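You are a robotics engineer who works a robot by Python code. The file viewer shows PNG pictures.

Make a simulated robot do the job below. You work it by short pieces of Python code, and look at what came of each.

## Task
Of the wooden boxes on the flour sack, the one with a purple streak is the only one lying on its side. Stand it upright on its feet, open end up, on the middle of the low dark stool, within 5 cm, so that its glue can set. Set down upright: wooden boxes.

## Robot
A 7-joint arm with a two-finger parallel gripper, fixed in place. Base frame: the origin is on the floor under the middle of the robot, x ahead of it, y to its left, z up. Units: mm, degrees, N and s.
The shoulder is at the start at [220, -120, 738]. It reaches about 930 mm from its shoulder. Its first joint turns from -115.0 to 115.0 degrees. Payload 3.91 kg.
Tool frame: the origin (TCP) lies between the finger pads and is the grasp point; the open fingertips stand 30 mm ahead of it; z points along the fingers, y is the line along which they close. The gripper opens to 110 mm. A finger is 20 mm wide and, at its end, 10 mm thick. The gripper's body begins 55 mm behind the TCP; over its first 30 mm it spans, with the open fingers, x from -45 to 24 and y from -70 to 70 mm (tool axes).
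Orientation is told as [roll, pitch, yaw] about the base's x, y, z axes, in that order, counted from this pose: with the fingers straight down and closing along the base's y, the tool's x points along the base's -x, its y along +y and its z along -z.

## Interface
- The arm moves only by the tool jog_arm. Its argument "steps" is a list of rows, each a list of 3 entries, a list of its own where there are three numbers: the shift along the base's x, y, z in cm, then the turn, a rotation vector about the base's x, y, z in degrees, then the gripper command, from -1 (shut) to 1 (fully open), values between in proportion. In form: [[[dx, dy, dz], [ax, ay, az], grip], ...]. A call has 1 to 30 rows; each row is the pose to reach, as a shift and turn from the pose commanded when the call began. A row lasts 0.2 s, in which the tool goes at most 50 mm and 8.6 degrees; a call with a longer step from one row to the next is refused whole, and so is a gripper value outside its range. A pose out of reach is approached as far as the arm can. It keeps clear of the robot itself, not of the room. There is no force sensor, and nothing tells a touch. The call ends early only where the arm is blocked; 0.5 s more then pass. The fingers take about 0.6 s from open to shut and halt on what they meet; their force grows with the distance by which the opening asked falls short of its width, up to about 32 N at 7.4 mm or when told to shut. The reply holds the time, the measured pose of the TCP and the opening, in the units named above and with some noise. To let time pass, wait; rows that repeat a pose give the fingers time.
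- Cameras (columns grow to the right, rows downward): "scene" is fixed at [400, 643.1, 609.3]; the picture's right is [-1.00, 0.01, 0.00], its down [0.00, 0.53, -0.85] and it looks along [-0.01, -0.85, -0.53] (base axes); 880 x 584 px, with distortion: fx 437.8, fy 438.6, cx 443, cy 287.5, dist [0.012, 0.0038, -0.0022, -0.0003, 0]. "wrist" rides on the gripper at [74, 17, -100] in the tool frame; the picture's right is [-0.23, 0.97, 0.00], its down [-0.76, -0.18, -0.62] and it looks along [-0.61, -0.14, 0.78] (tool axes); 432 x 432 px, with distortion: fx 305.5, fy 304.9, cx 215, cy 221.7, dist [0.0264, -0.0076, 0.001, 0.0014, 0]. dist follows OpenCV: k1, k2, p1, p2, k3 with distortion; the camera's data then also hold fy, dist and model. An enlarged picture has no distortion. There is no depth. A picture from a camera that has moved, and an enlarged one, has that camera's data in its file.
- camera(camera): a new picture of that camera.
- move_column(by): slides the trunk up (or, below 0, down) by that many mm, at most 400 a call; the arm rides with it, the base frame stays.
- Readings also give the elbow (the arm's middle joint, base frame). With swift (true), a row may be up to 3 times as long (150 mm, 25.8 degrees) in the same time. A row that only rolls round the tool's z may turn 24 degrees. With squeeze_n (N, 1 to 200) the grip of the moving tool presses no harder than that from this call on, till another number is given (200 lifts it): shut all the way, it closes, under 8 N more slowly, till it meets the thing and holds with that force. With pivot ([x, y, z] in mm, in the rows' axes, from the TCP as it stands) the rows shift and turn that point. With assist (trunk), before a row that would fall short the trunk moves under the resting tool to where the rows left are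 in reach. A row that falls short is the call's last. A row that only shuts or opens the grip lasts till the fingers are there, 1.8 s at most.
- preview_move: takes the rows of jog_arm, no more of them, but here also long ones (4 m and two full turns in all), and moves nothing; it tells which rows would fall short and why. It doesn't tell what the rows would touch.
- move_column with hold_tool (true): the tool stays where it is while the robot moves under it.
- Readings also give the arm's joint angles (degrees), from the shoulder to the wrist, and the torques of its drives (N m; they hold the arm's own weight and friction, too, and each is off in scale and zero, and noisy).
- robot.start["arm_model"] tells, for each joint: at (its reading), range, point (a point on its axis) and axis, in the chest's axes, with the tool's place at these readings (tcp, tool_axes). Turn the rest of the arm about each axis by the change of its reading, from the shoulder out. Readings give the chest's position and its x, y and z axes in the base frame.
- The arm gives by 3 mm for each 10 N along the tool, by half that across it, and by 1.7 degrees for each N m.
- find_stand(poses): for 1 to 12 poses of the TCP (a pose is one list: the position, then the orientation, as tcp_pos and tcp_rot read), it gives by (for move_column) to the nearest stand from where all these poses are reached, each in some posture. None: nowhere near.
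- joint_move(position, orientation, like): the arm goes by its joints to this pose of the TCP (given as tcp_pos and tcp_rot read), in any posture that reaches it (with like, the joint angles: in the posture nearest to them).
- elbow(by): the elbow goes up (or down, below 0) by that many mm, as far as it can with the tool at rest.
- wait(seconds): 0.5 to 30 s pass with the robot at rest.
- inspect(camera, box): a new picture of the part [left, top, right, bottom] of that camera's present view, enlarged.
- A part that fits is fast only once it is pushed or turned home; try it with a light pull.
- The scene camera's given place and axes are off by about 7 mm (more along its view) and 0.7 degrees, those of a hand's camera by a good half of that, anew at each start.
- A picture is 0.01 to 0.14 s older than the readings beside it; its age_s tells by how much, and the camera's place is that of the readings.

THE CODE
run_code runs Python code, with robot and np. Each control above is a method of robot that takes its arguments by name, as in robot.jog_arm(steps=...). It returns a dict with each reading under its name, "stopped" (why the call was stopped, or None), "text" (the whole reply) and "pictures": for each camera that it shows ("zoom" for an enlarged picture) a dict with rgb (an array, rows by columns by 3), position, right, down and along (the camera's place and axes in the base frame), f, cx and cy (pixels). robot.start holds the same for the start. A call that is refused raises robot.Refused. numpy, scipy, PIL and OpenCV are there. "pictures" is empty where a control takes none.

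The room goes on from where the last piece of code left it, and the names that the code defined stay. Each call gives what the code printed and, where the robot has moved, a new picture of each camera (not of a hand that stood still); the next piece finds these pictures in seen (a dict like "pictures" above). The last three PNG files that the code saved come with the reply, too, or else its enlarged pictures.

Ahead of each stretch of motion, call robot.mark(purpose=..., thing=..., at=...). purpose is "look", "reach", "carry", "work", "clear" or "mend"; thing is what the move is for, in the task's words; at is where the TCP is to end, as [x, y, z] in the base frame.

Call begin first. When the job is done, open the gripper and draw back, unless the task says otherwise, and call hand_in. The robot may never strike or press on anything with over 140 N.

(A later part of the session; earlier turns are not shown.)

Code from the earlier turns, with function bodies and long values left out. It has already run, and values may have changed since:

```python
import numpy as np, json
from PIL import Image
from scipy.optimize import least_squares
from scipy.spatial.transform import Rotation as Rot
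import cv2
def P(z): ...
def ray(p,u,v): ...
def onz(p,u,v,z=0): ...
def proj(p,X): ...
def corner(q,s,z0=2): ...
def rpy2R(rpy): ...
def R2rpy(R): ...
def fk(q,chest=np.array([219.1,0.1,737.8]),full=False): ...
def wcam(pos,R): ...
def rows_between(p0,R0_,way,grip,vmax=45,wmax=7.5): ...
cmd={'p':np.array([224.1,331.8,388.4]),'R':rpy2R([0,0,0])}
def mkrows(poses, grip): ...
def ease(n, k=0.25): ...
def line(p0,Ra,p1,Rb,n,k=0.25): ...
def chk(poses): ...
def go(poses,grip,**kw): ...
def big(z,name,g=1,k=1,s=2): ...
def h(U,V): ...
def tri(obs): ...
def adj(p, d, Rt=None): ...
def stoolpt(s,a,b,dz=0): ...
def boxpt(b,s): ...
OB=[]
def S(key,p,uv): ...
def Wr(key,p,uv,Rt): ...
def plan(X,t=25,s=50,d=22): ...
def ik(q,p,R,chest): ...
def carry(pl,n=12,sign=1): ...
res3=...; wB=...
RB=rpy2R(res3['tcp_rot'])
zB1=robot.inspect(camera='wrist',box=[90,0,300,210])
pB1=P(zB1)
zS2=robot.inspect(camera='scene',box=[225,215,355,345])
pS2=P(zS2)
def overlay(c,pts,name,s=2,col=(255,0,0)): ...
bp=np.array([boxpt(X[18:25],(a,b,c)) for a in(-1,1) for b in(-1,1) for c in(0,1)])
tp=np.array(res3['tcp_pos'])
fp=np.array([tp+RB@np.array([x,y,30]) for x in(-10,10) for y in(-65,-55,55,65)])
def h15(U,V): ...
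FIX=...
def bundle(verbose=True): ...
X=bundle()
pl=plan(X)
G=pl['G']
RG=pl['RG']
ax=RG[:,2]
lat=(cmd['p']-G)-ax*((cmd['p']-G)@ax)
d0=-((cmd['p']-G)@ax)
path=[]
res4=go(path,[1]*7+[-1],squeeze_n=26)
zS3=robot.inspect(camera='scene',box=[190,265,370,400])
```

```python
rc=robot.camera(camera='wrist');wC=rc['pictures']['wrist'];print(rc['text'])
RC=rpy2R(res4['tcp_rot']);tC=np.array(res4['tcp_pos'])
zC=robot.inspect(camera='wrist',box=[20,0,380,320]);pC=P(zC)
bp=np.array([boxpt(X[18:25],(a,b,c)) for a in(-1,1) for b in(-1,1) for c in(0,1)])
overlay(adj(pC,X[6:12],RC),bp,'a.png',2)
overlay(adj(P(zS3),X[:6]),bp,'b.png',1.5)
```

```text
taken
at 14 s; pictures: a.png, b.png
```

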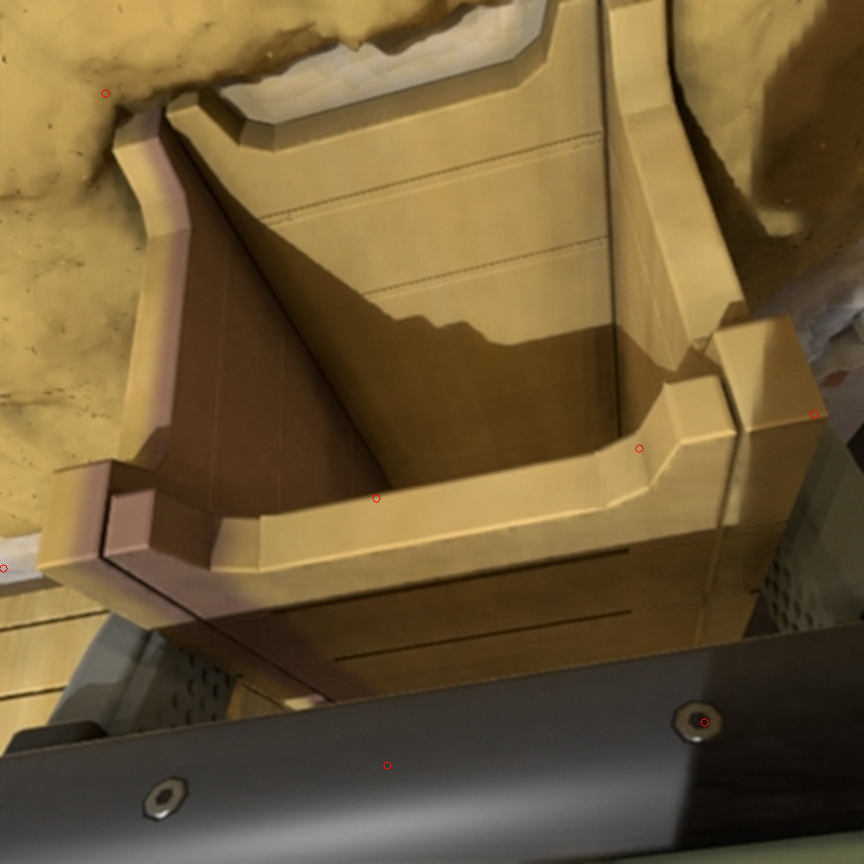

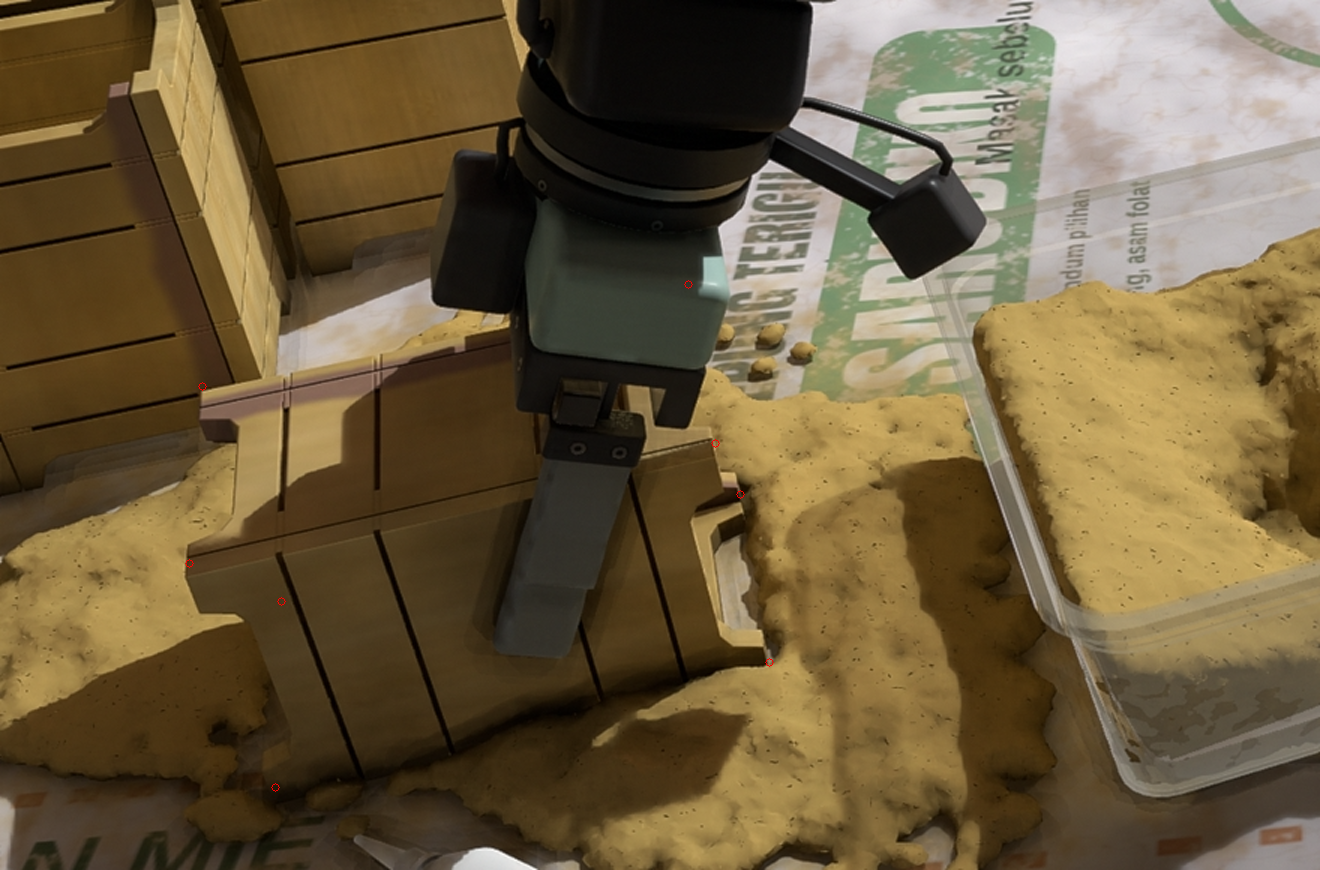

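```python
print(rc.keys())
pv=robot.preview_move(steps=[[[0,0,1],[0,0,0],-1]]);print({k:v for k,v in pv.items() if k!='pictures'})
pS3=P(zS3)
cW=adj(pC,X[6:12],RC);cS=adj(pS3,X[:6])
obsC=[(cW,(-1,-1,1),h(36,568)),(cW,(-1,1,1),h(827,414)),(cS,(1,-1,1),h15(202,391)),(cS,(1,1,1),h15(187,572)),(cS,(-1,1,1),h15(715,444)),(cS,(-1,1,0),h15(769,665))]
def f(b): return np.concatenate([(proj(c,boxpt(b,s))[0]-uv)/c['f']*np.linalg.norm(boxpt(b,s)-c['position']) for c,s,uv in obsC]+[[(b[4]-b[5])/3]])
rr=least_squares(f,X[18:25]);print(rr.x.round(2),np.degrees(rr.x[2]),rr.fun.round(1))
print('centre in tool',RC.T@(np.array([rr.x[0],rr.x[1],rr.x[6]+rr.x[5]/2])-tC))
zz=robot.inspect(camera='wrist',box=[300,140,432,272]);big(zz,'a.png',.7,1.3)
zz=robot.inspect(camera='wrist',box=[10,200,142,332]);big(zz,'b.png',.7,1.3)
```

```text
dict_keys(['stopped', 'text', 'taken', 'pictures'])
{'stopped': None, 'text': 'every row is in reach', 'every row is in reach': ''}
[758.55 -17.66   0.37 138.25  84.22  84.89   5.86] 21.31428304185182 [-0.6 -0.   0.4 -0.  -0.6  0.7  0.5 -1.1 -0.2  0.7 -0.2 -0.  -0.2]
centre in tool [-10.73074205   1.83896652  25.44702906]
at 14 s; pictures: scene, wrist, a.png, b.png
```

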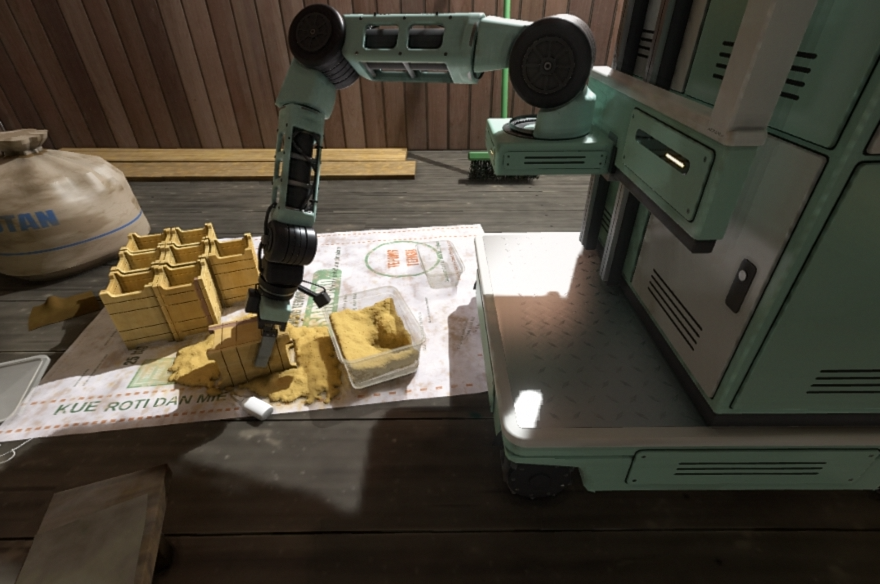

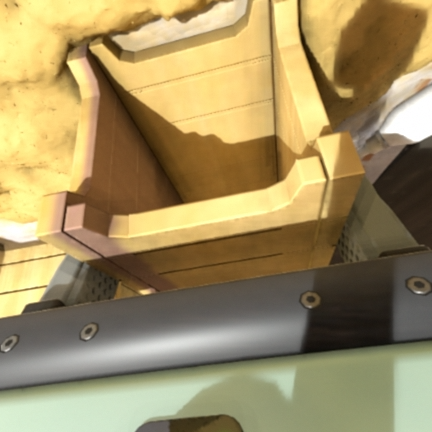

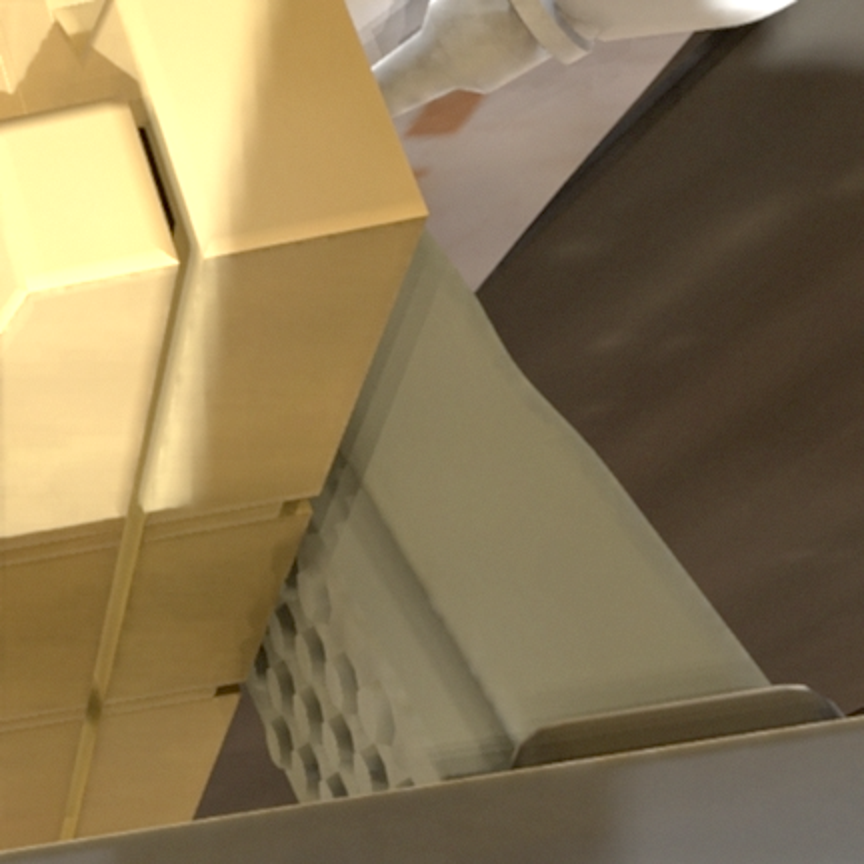

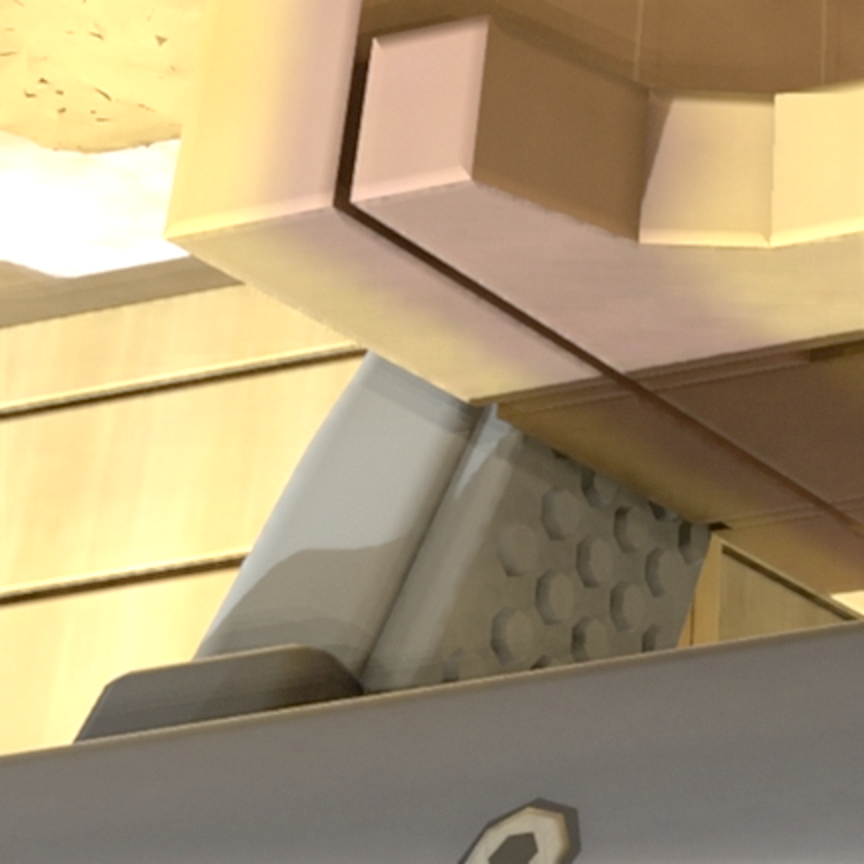

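```python
b=rr.x;a=b[2]
B0=np.array([[np.cos(a),-np.sin(a),0],[np.sin(a),np.cos(a),0],[0,0,1.]]);c0=np.array([b[0],b[1],b[6]+b[5]/2])
Bt=RC.T@B0;ct=RC.T@(c0-tC);ct[1]=0.8
Lb,Wb=139.5,86
cornT=np.array([ct+Bt@np.array([i*Lb/2,j*Wb/2,k*Wb/2]) for i in(-1,1) for j in(-1,1) for k in(-1,1)])
st=X[12:18];B1=pl['B1']
RF=B1@Bt.T;F=np.array([st[0],st[1],st[5]+2+Lb/2])-RF@ct
print(F.round(1),R2rpy(RF).round(1))
H=F+[0,0,24]
M=RF@cmd['R'].T;rv=Rot.from_matrix(M).as_rotvec();th=np.linalg.norm(rv);axr=rv/th
if axr[2]<0: axr=-axr;th=2*np.pi-th
print(axr,np.degrees(th))
N=30
def prof(i0,i1,ra,rb):
    v=np.array([0 if (i<i0 or i>=i1) else min(1,(i-i0+.7)/ra,(i1-i-.3)/rb) for i in range(N)],float);s=np.cumsum(v);return s/s[-1]
sr=prof(2,29,3,4);sp=prof(2,29,5,7);sz=prof(0,9,2,6);sd=prof(21,30,4,4)
top=252
p0=cmd['p'];path=[]
for i in range(N):
    p=p0+(H-p0)*sp[i];p[2]=p0[2]+(top-p0[2])*sz[i]+(H[2]-top)*sd[i]
    path.append((p,Rot.from_rotvec(axr*th*sr[i]).as_matrix()@cmd['R']))
print(chk(path))
for i,(p,R) in enumerate(path):
    cc=p+cornT@R.T;cam=p+R@np.array([85,19,-105])
    print(i,p.round(),'low',cc[:,2].min().round(),'x',cc[:,0].min().round(),cc[:,0].max().round(),'y',cc[:,1].min().round(),cc[:,1].max().round(),'cam',cam.round())
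print(robot.preview_move(steps=mkrows(path,-1))['text'])
print(robot.preview_move(steps=mkrows(path[::3]+[path[-1],(F,RF),(F-RF[:,2]*120+[0,0,20],RF)],-1))['text'])
```

```text
[755.2 417.2 188.5] [  -0.2   65.2 -161.3]
[-0.66601037 -0.24138446  0.70580715] 178.44647077072653
(np.float64(34.08382377813332), np.float64(7.466379530155938))
0 [741. -27.  81.] low 19.0 x 679.0 841.0 y -84.0 46.0 cam [621. -53. 140.]
1 [741. -27. 109.] low 48.0 x 679.0 841.0 y -84.0 46.0 cam [621. -53. 169.]
2 [741. -24. 143.] low 81.0 x 679.0 841.0 y -83.0 51.0 cam [621. -51. 202.]
3 [741. -17. 176.] low 111.0 x 677.0 843.0 y -81.0 62.0 cam [622. -48. 234.]
4 [742.  -6. 202.] low 133.0 x 676.0 845.0 y -75.0 80.0 cam [623. -42. 260.]
5 [742.   9. 223.] low 150.0 x 674.0 847.0 y -66.0 101.0 cam [625. -32. 280.]
6 [743.  29. 238.] low 161.0 x 674.0 848.0 y -51.0 125.0 cam [628. -18. 296.]
7 [744.  50. 248.] low 166.0 x 674.0 849.0 y -33.0 149.0 cam [632.  -3. 306.]
8 [744.  70. 252.] low 165.0 x 674.0 850.0 y -14.0 171.0 cam [636.  13. 311.]
9 [745.  91. 252.] low 161.0 x 676.0 850.0 y 7.0 192.0 cam [640.  29. 313.]
10 [745. 112. 252.] low 157.0 x 677.0 849.0 y 29.0 211.0 cam [645.  46. 316.]
11 [746. 133. 252.] low 153.0 x 680.0 848.0 y 53.0 229.0 cam [650.  63. 318.]
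12 [747. 153. 252.] low 150.0 x 682.0 846.0 y 78.0 245.0 cam [655.  81. 322.]
13 [747. 174. 252.] low 147.0 x 686.0 844.0 y 97.0 267.0 cam [660. 100. 325.]
14 [748. 195. 252.] low 145.0 x 690.0 841.0 y 113.0 292.0 cam [665. 119. 329.]
15 [749. 216. 252.] low 143.0 x 694.0 838.0 y 132.0 315.0 cam [670. 139. 333.]
16 [749. 237. 252.] low 142.0 x 698.0 835.0 y 151.0 336.0 cam [675. 160. 337.]
17 [750. 257. 252.] low 142.0 x 703.0 831.0 y 172.0 356.0 cam [680. 182. 342.]
18 [751. 278. 252.] low 142.0 x 708.0 827.0 y 195.0 375.0 cam [685. 204. 346.]
19 [751. 299. 252.] low 142.0 x 713.0 824.0 y 219.0 392.0 cam [689. 228. 350.]
20 [752. 320. 252.] low 143.0 x 714.0 824.0 y 245.0 407.0 cam [693. 252. 354.]
21 [753. 340. 251.] low 144.0 x 717.0 823.0 y 271.0 422.0 cam [697. 276. 357.]
22 [753. 360. 248.] low 143.0 x 721.0 821.0 y 298.0 434.0 cam [699. 300. 358.]
23 [754. 377. 243.] low 141.0 x 723.0 819.0 y 320.0 446.0 cam [702. 322. 356.]
24 [754. 391. 236.] low 137.0 x 721.0 823.0 y 336.0 458.0 cam [703. 341. 352.]
25 [755. 402. 229.] low 133.0 x 719.0 826.0 y 349.0 466.0 cam [704. 357. 347.]
26 [755. 410. 222.] low 129.0 x 718.0 827.0 y 359.0 472.0 cam [705. 369. 342.]
27 [755. 415. 217.] low 126.0 x 718.0 828.0 y 365.0 476.0 cam [705. 377. 338.]
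28 [755. 417. 214.] low 124.0 x 718.0 828.0 y 368.0 477.0 cam [705. 380. 335.]
29 [755. 417. 212.] low 122.0 x 718.0 828.0 y 368.0 477.0 cam [705. 380. 334.]
every row is in reach
every row is in reach
at 14 s; pictures: scene, wrist
```

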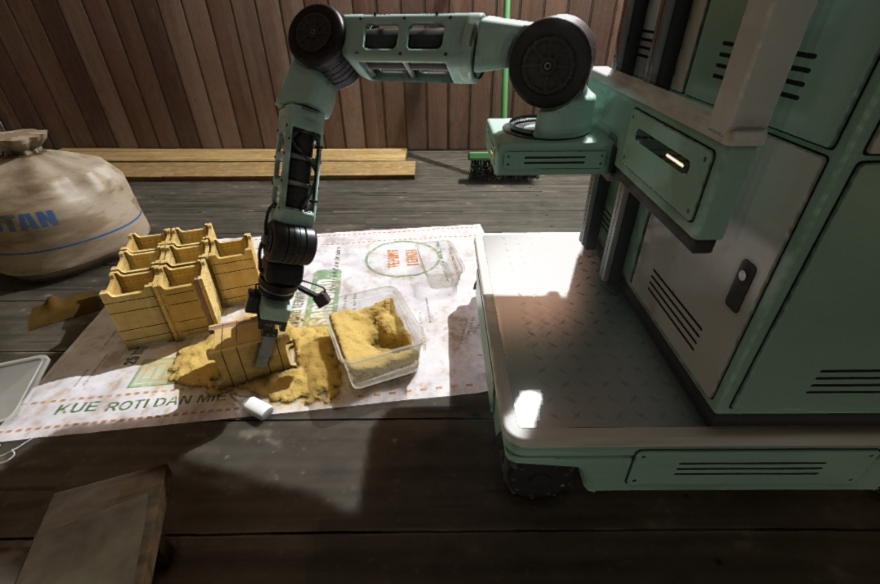

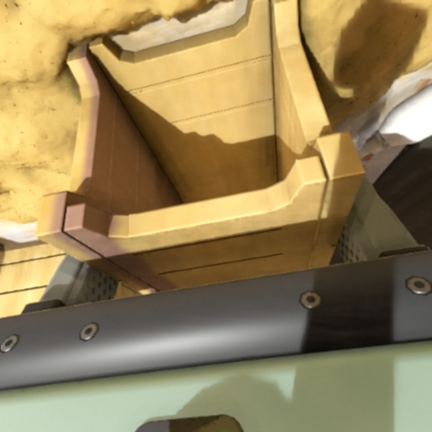

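```python
robot.mark(purpose='carry',thing='wooden box with a purple streak',at=F.round().tolist())
res5=go(path,-1)
zS4=robot.inspect(camera='scene',box=[0,380,240,584])
zD=robot.inspect(camera='wrist',box=[20,0,380,320])
big(zS4,'a.png',.7,1.4,1);big(zD,'b.png')
```

```text
clock: 20.4
tcp_pos: [755.8, 417.5, 211.9]
tcp_rot: [0.0, 65.2, -161.2]
width: 88.3
joint angles: [-54.7, 79.6, -3.0, 67.7, -127.4, 39.1, -26.0]
joint torques: [0.46, -21.25, -0.67, -3.58, -0.06, 1.87, -0.07]
elbow: [442.1, 191.7, 563.2]
joints allow a turn about the tool's z of: [240.0, -240.0]
trunk travel left (down, up): [-105.0, 885.0]
chest position: [220.1, 0.2, 531.1]
chest axes: [[1.0, 0.0, -0.001], [0.0, 1.0, -0.0003], [0.001, 0.0003, 1.0]]
at 20 s; pictures: scene, wrist, a.png, b.png
```

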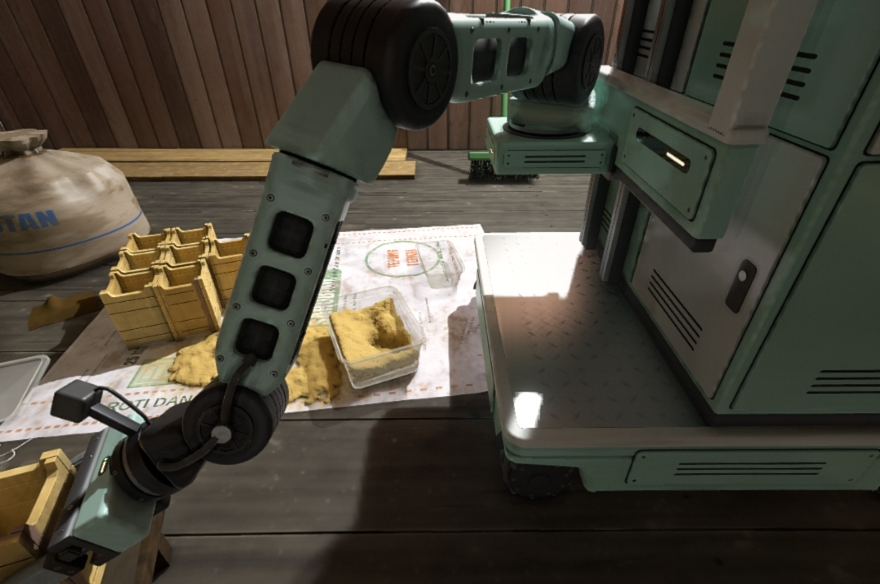

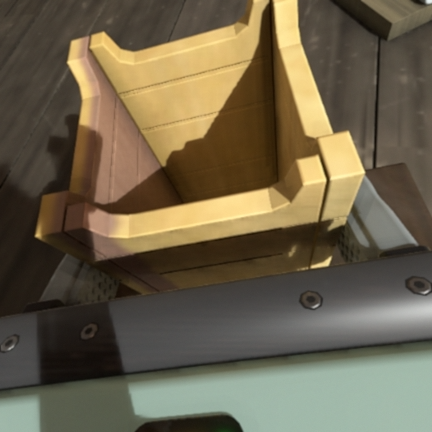

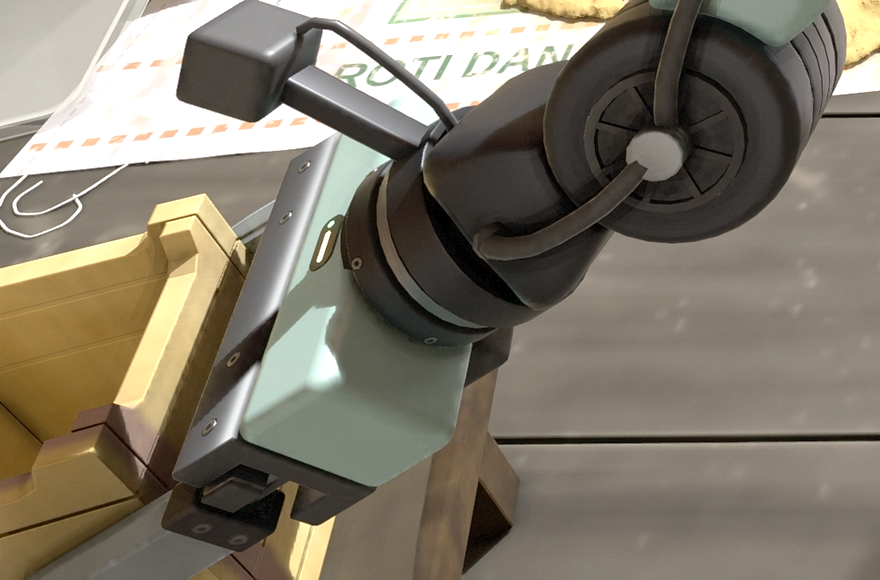

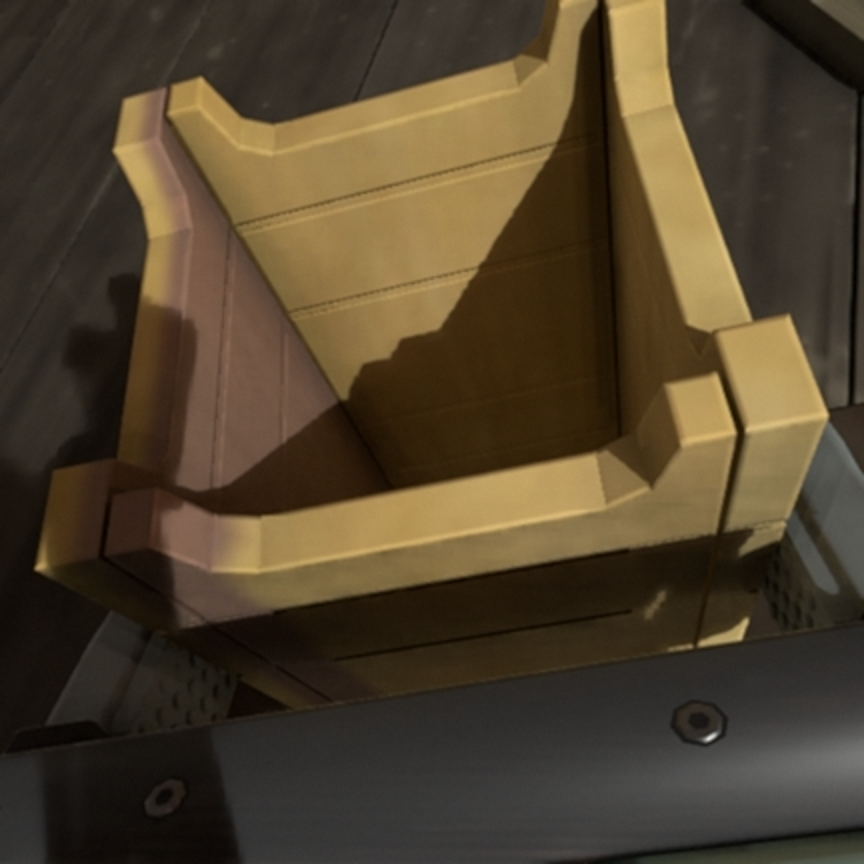

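```python
RD=rpy2R(res5['tcp_rot']);tD=np.array(res5['tcp_pos'])
zD2=robot.inspect(camera='wrist',box=[340,130,432,250]);pD2=P(zD2)
zS5=robot.inspect(camera='scene',box=[50,520,180,584]);pS5=P(zS5)
sp_=np.array([stoolpt(st,a_,b_) for a_ in(-1,1) for b_ in np.linspace(-1,1,21)]+[stoolpt(st,a_,-1) for a_ in np.linspace(-1,1,9)])
cc=tD+cornT@RD.T;print(cc.round(1))
def br(c,g=.7,k=1.6):
    c=dict(c);c['rgb']=(np.clip((c['rgb']/255.)**g*k,0,1)*255).astype('uint8');return c
overlay(br(adj(pD2,X[6:12],RD)),sp_,'a.png',2)
overlay(br(adj(P(zS4),X[:6])),np.vstack([cc,sp_]),'b.png',1.5)
overlay(br(adj(pS5,X[:6])),np.vstack([cc,sp_]),'c.png',1.5)
```

```text
[[800.4 477.4 261.2]
 [719.  449.6 261.2]
 [828.2 396.1 261.3]
 [746.9 368.2 261.3]
 [800.5 477.3 121.7]
 [719.1 449.4 121.7]
 [828.3 395.9 121.8]
 [746.9 368.  121.8]]
at 20 s; pictures: a.png, b.png, c.png
```

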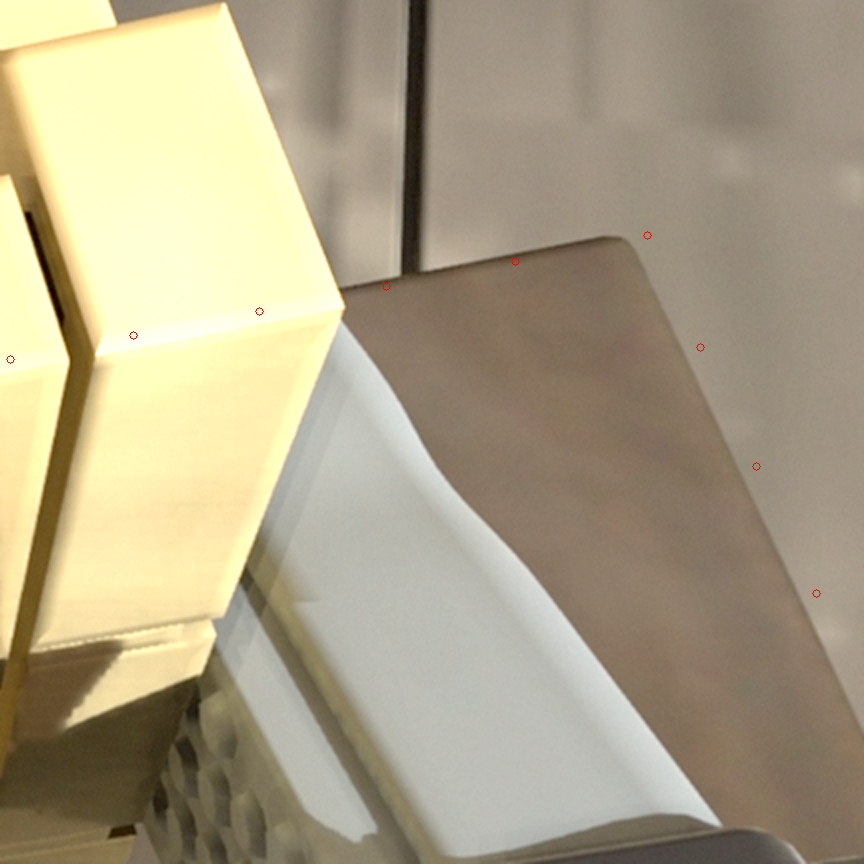

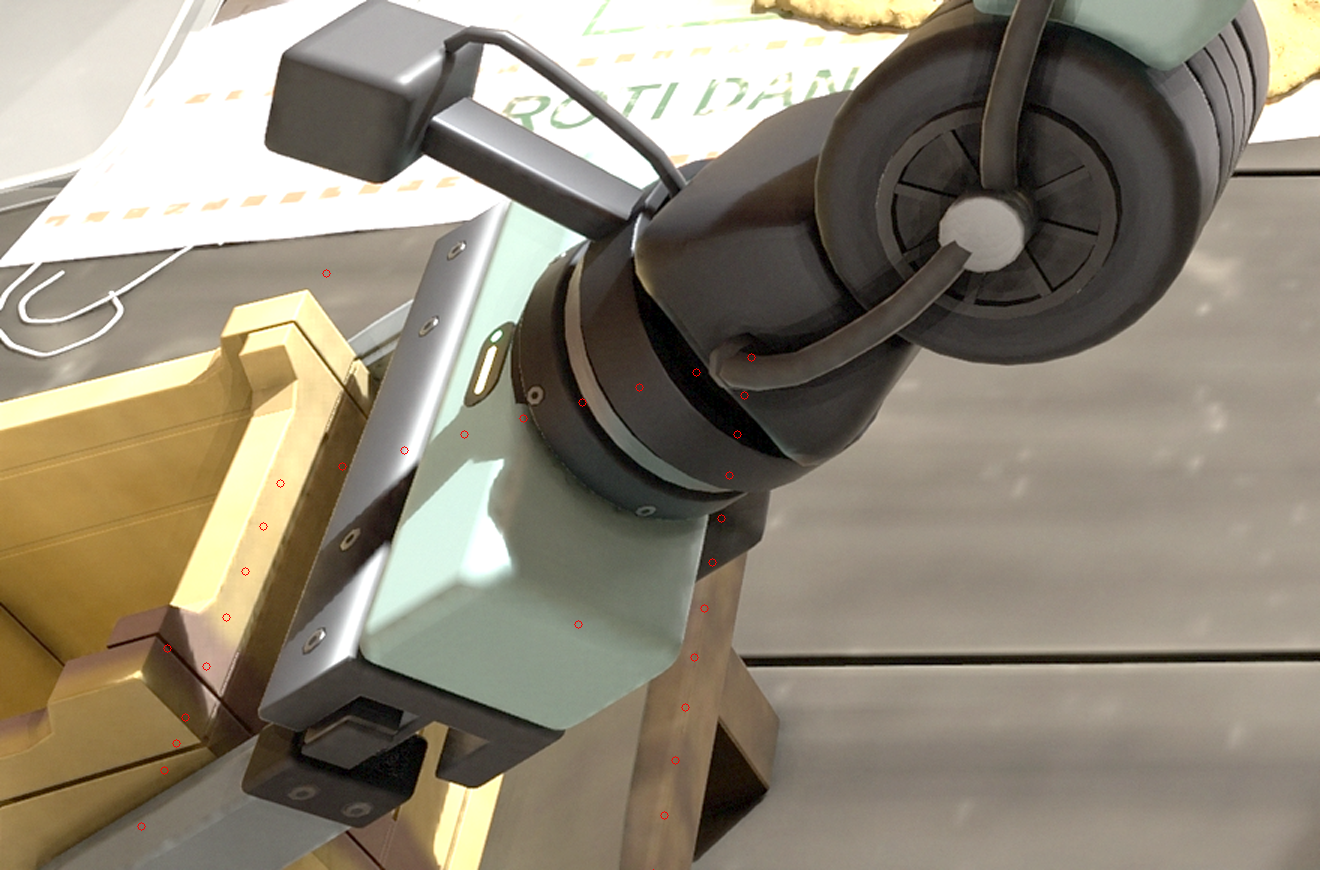

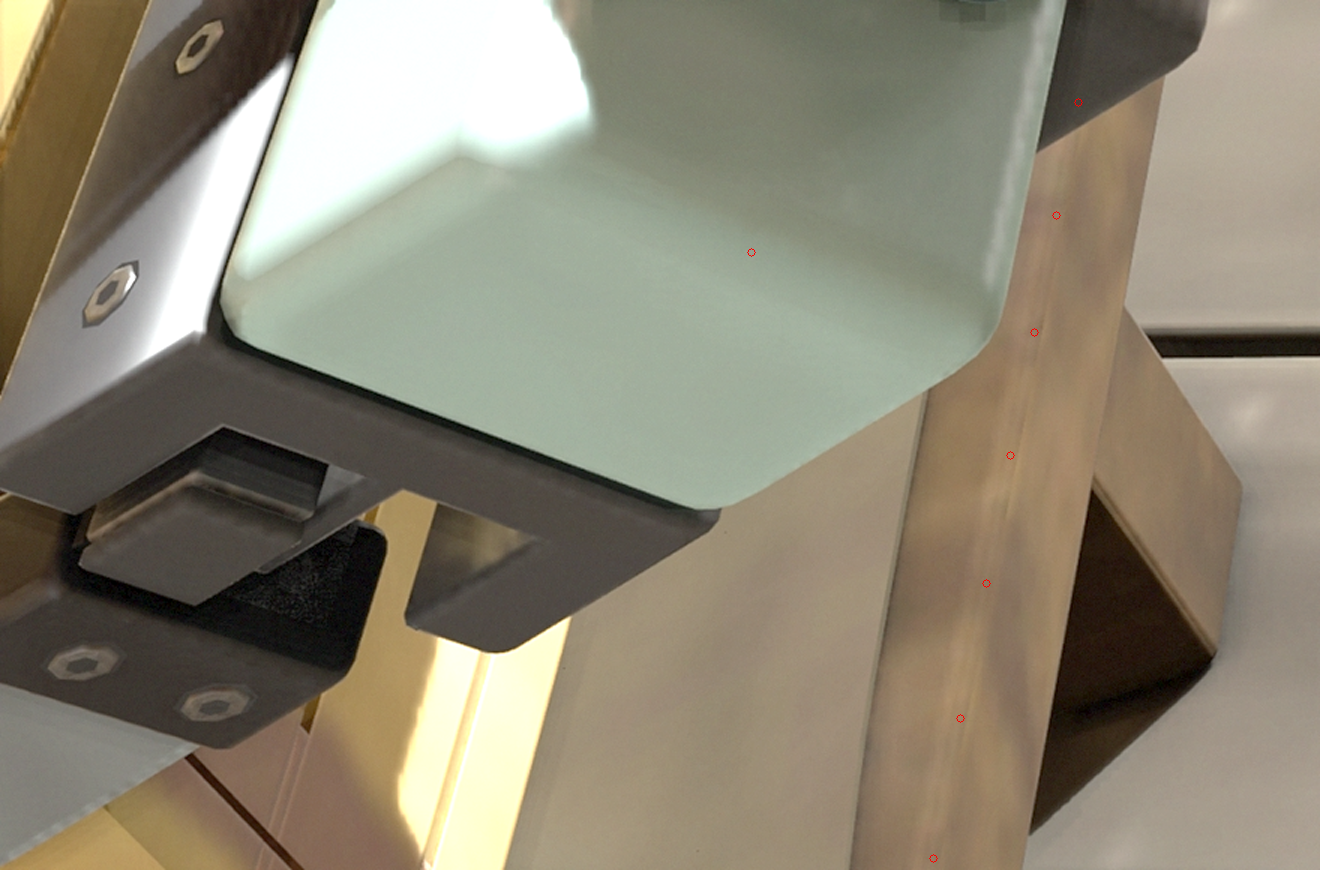

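```python
robot.mark(purpose='carry',thing='wooden box with a purple streak',at=(F+[0,0,-2]).round().tolist())
path=[(F+[0,0,dz],RF) for dz in (17,8,2.5,-0.5,-2)]
res6=go(path,-1)
zE=robot.inspect(camera='wrist',box=[20,0,380,320]);big(zE,'a.png')
zS6=robot.inspect(camera='scene',box=[0,440,200,584]);big(zS6,'b.png',.7,1.4,1)
```

```text
clock: 21.7
tcp_pos: [757.2, 418.3, 190.5]
tcp_rot: [0.6, 65.5, -160.8]
width: 88.3
joint angles: [-54.8, 82.9, -3.3, 64.3, -127.0, 39.3, -26.1]
joint torques: [-0.21, -15.67, 0.27, -1.2, 0.14, -0.43, 0.1]
elbow: [444.3, 192.3, 542.6]
joints allow a turn about the tool's z of: [240.0, -250.0]
trunk travel left (down, up): [-105.0, 885.0]
chest position: [220.0, -0.0, 531.4]
chest axes: [[1.0, 0.0, -0.0007], [0.0, 1.0, -0.0001], [0.0007, 0.0001, 1.0]]
at 22 s; pictures: scene, wrist, a.png, b.png
```

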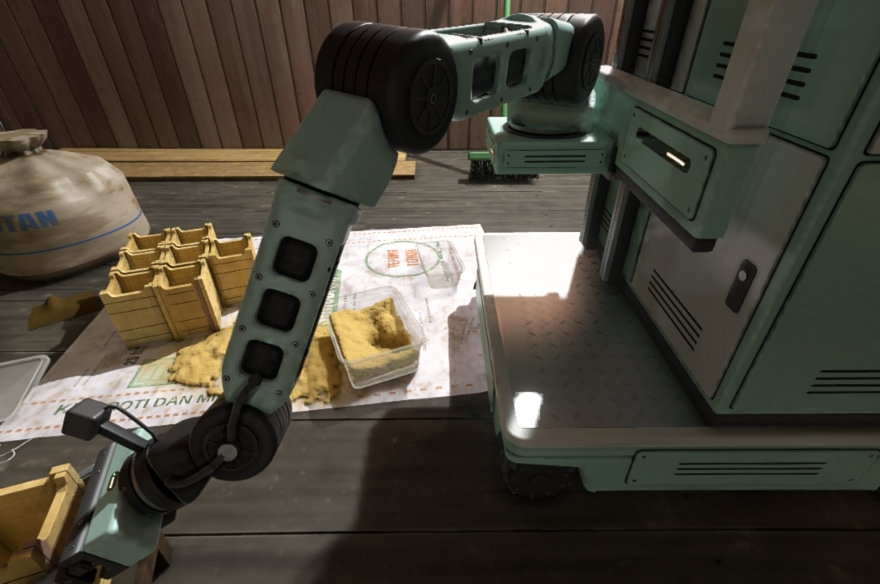

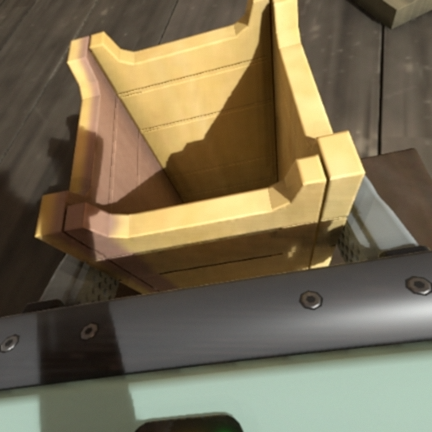

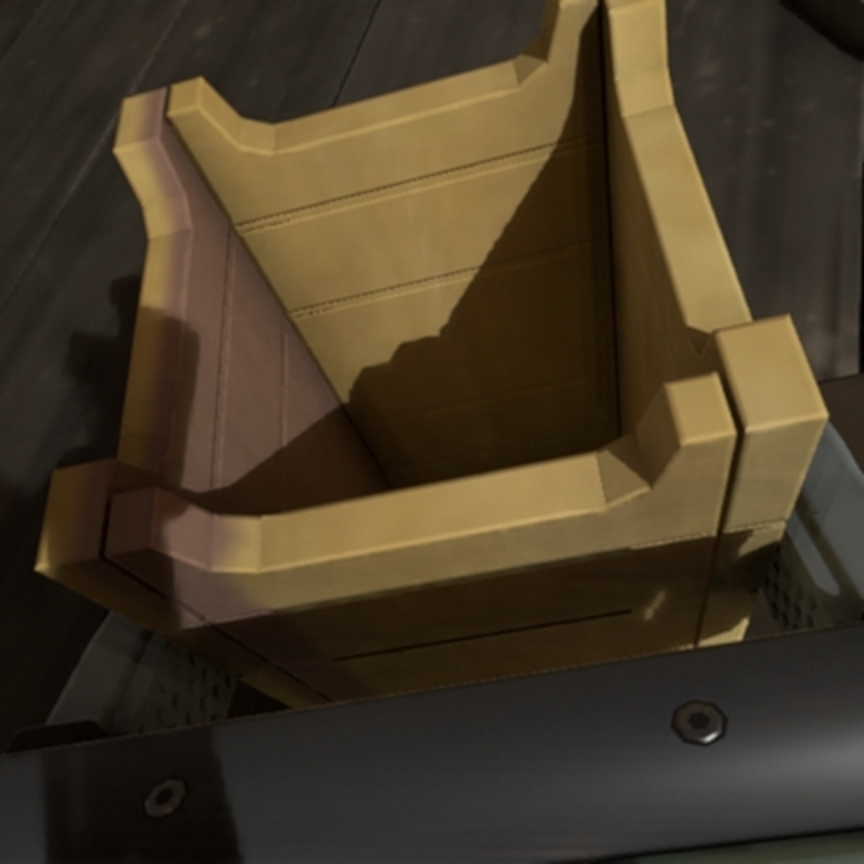

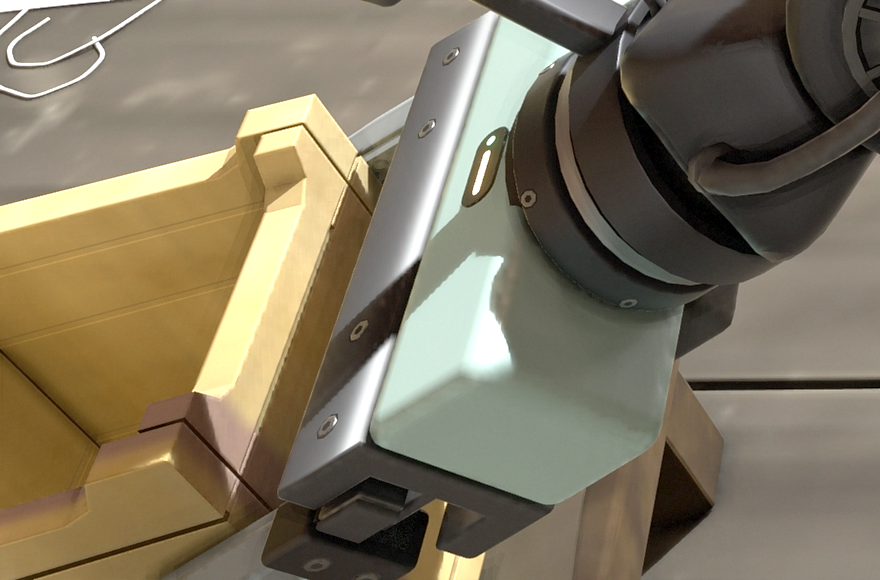

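```python
p0=cmd['p'].copy();back=-RF[:,2]
E=p0+back*150+[0,0,15]
robot.mark(purpose='clear',thing='wooden box with a purple streak',at=E.round().tolist())
path=[(p0,RF)]+[(p0+back*150*s+np.array([0,0,15*s]),RF) for s in ease(6,0.35)]
print(chk(path))
res7=go(path,1)
zF=robot.inspect(camera='wrist',box=[40,0,400,300]);big(zF,'a.png',.8,1.2)
zS7=robot.inspect(camera='scene',box=[0,420,240,584]);big(zS7,'b.png',.7,1.4,1)
zS8=robot.inspect(camera='scene',box=[80,200,440,440]);big(zS8,'c.png',1,1,1)
```

```text
(np.float64(34.82622534897123), np.float64(0.0))
clock: 24.0
tcp_pos: [627.2, 374.4, 265.3]
tcp_rot: [0.0, 65.0, -161.2]
width: 110.2
joint angles: [-61.8, 63.5, 0.2, 100.0, -129.8, 53.7, -14.1]
joint torques: [-0.41, -17.11, -0.18, -2.2, 0.08, 1.43, -0.13]
elbow: [387.1, 196.7, 666.0]
joints allow a turn about the tool's z of: [240.0, -170.0]
trunk travel left (down, up): [-105.0, 885.0]
chest position: [221.4, 0.3, 529.9]
chest axes: [[1.0, 0.0, -0.0008], [0.0, 1.0, -0.0003], [0.0008, 0.0003, 1.0]]
at 24 s; pictures: scene, wrist, a.png, b.png, c.png
```

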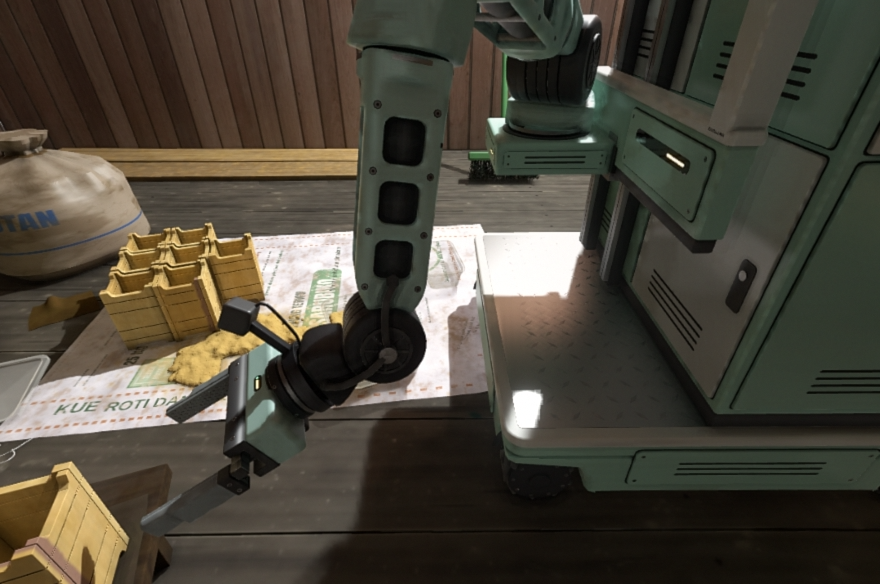

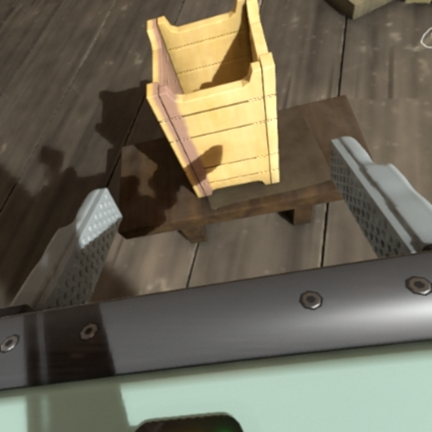

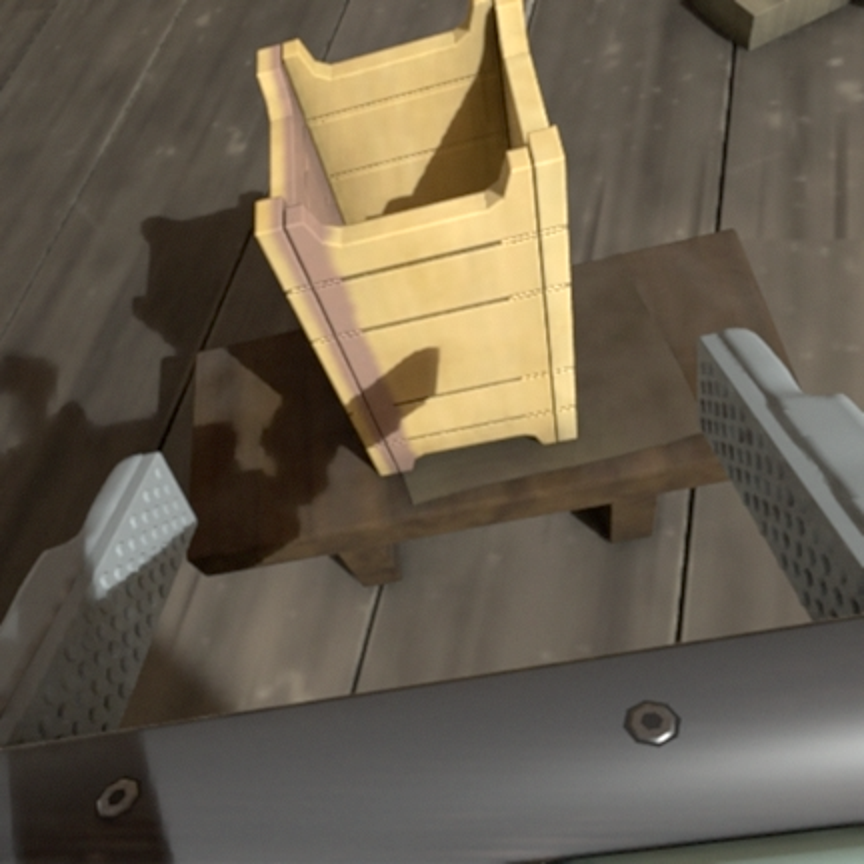

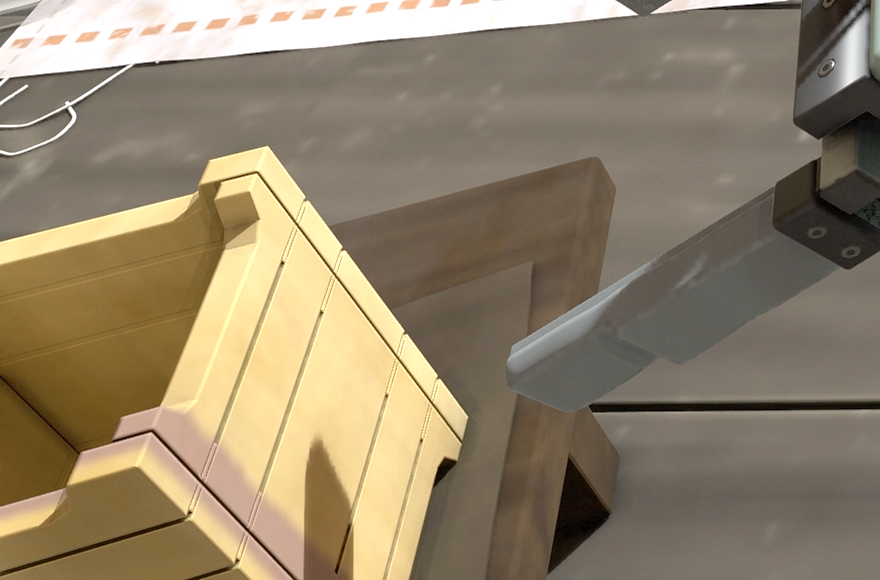

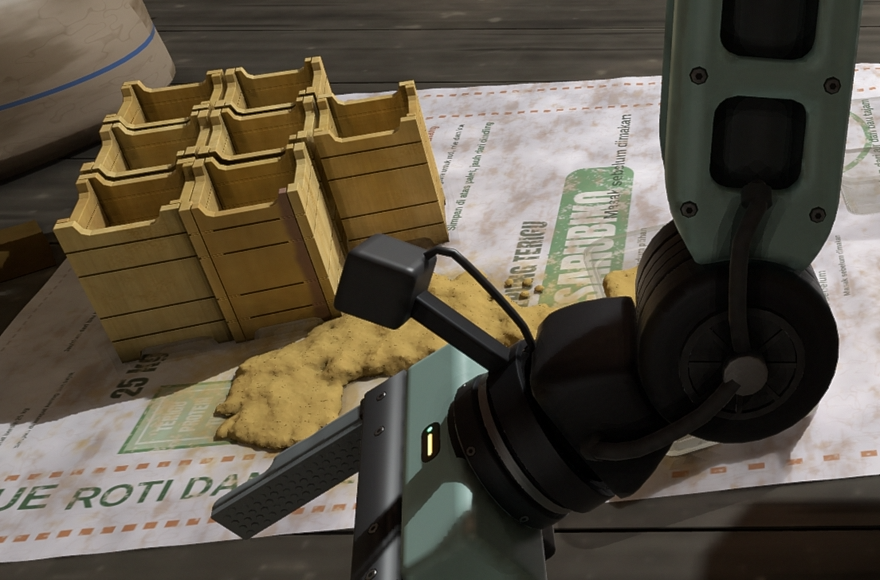

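```python
RE=rpy2R(res7['tcp_rot']);c=adj(P(zF),X[6:12],RE)
zt=st[5]+1
f1=onz(c,*h(382,476),zt);f2=onz(c,*h(578,438),zt)
d=(f2-f1)/np.linalg.norm(f2-f1);nn=np.array([-d[1],d[0],0]);nn*=np.sign(nn[0])
cb=(f1+f2)/2+nn*np.linalg.norm(f2-f1)/2
s1=onz(c,*h(196,352),st[5]);s2=onz(c,*h(736,229),st[5]);s3=onz(c,*h(187,560),st[5])
print('feet',f1.round(),f2.round(),'box centre',cb.round(1),'stool middle (fit)',st[:2].round(1),'(this view)',((s2+s3)/2).round(1))
```

```text
feet [722. 453.  97.] [751. 369.  97.] box centre [778.8 425.3  97.3] stool middle (fit) [773.1 422.4] (this view) [772.5 423.6  96.3]
at 24 s; pictures: none, as the robot has not moved
```

Request:
hand_in()

```text
Handed in.
```

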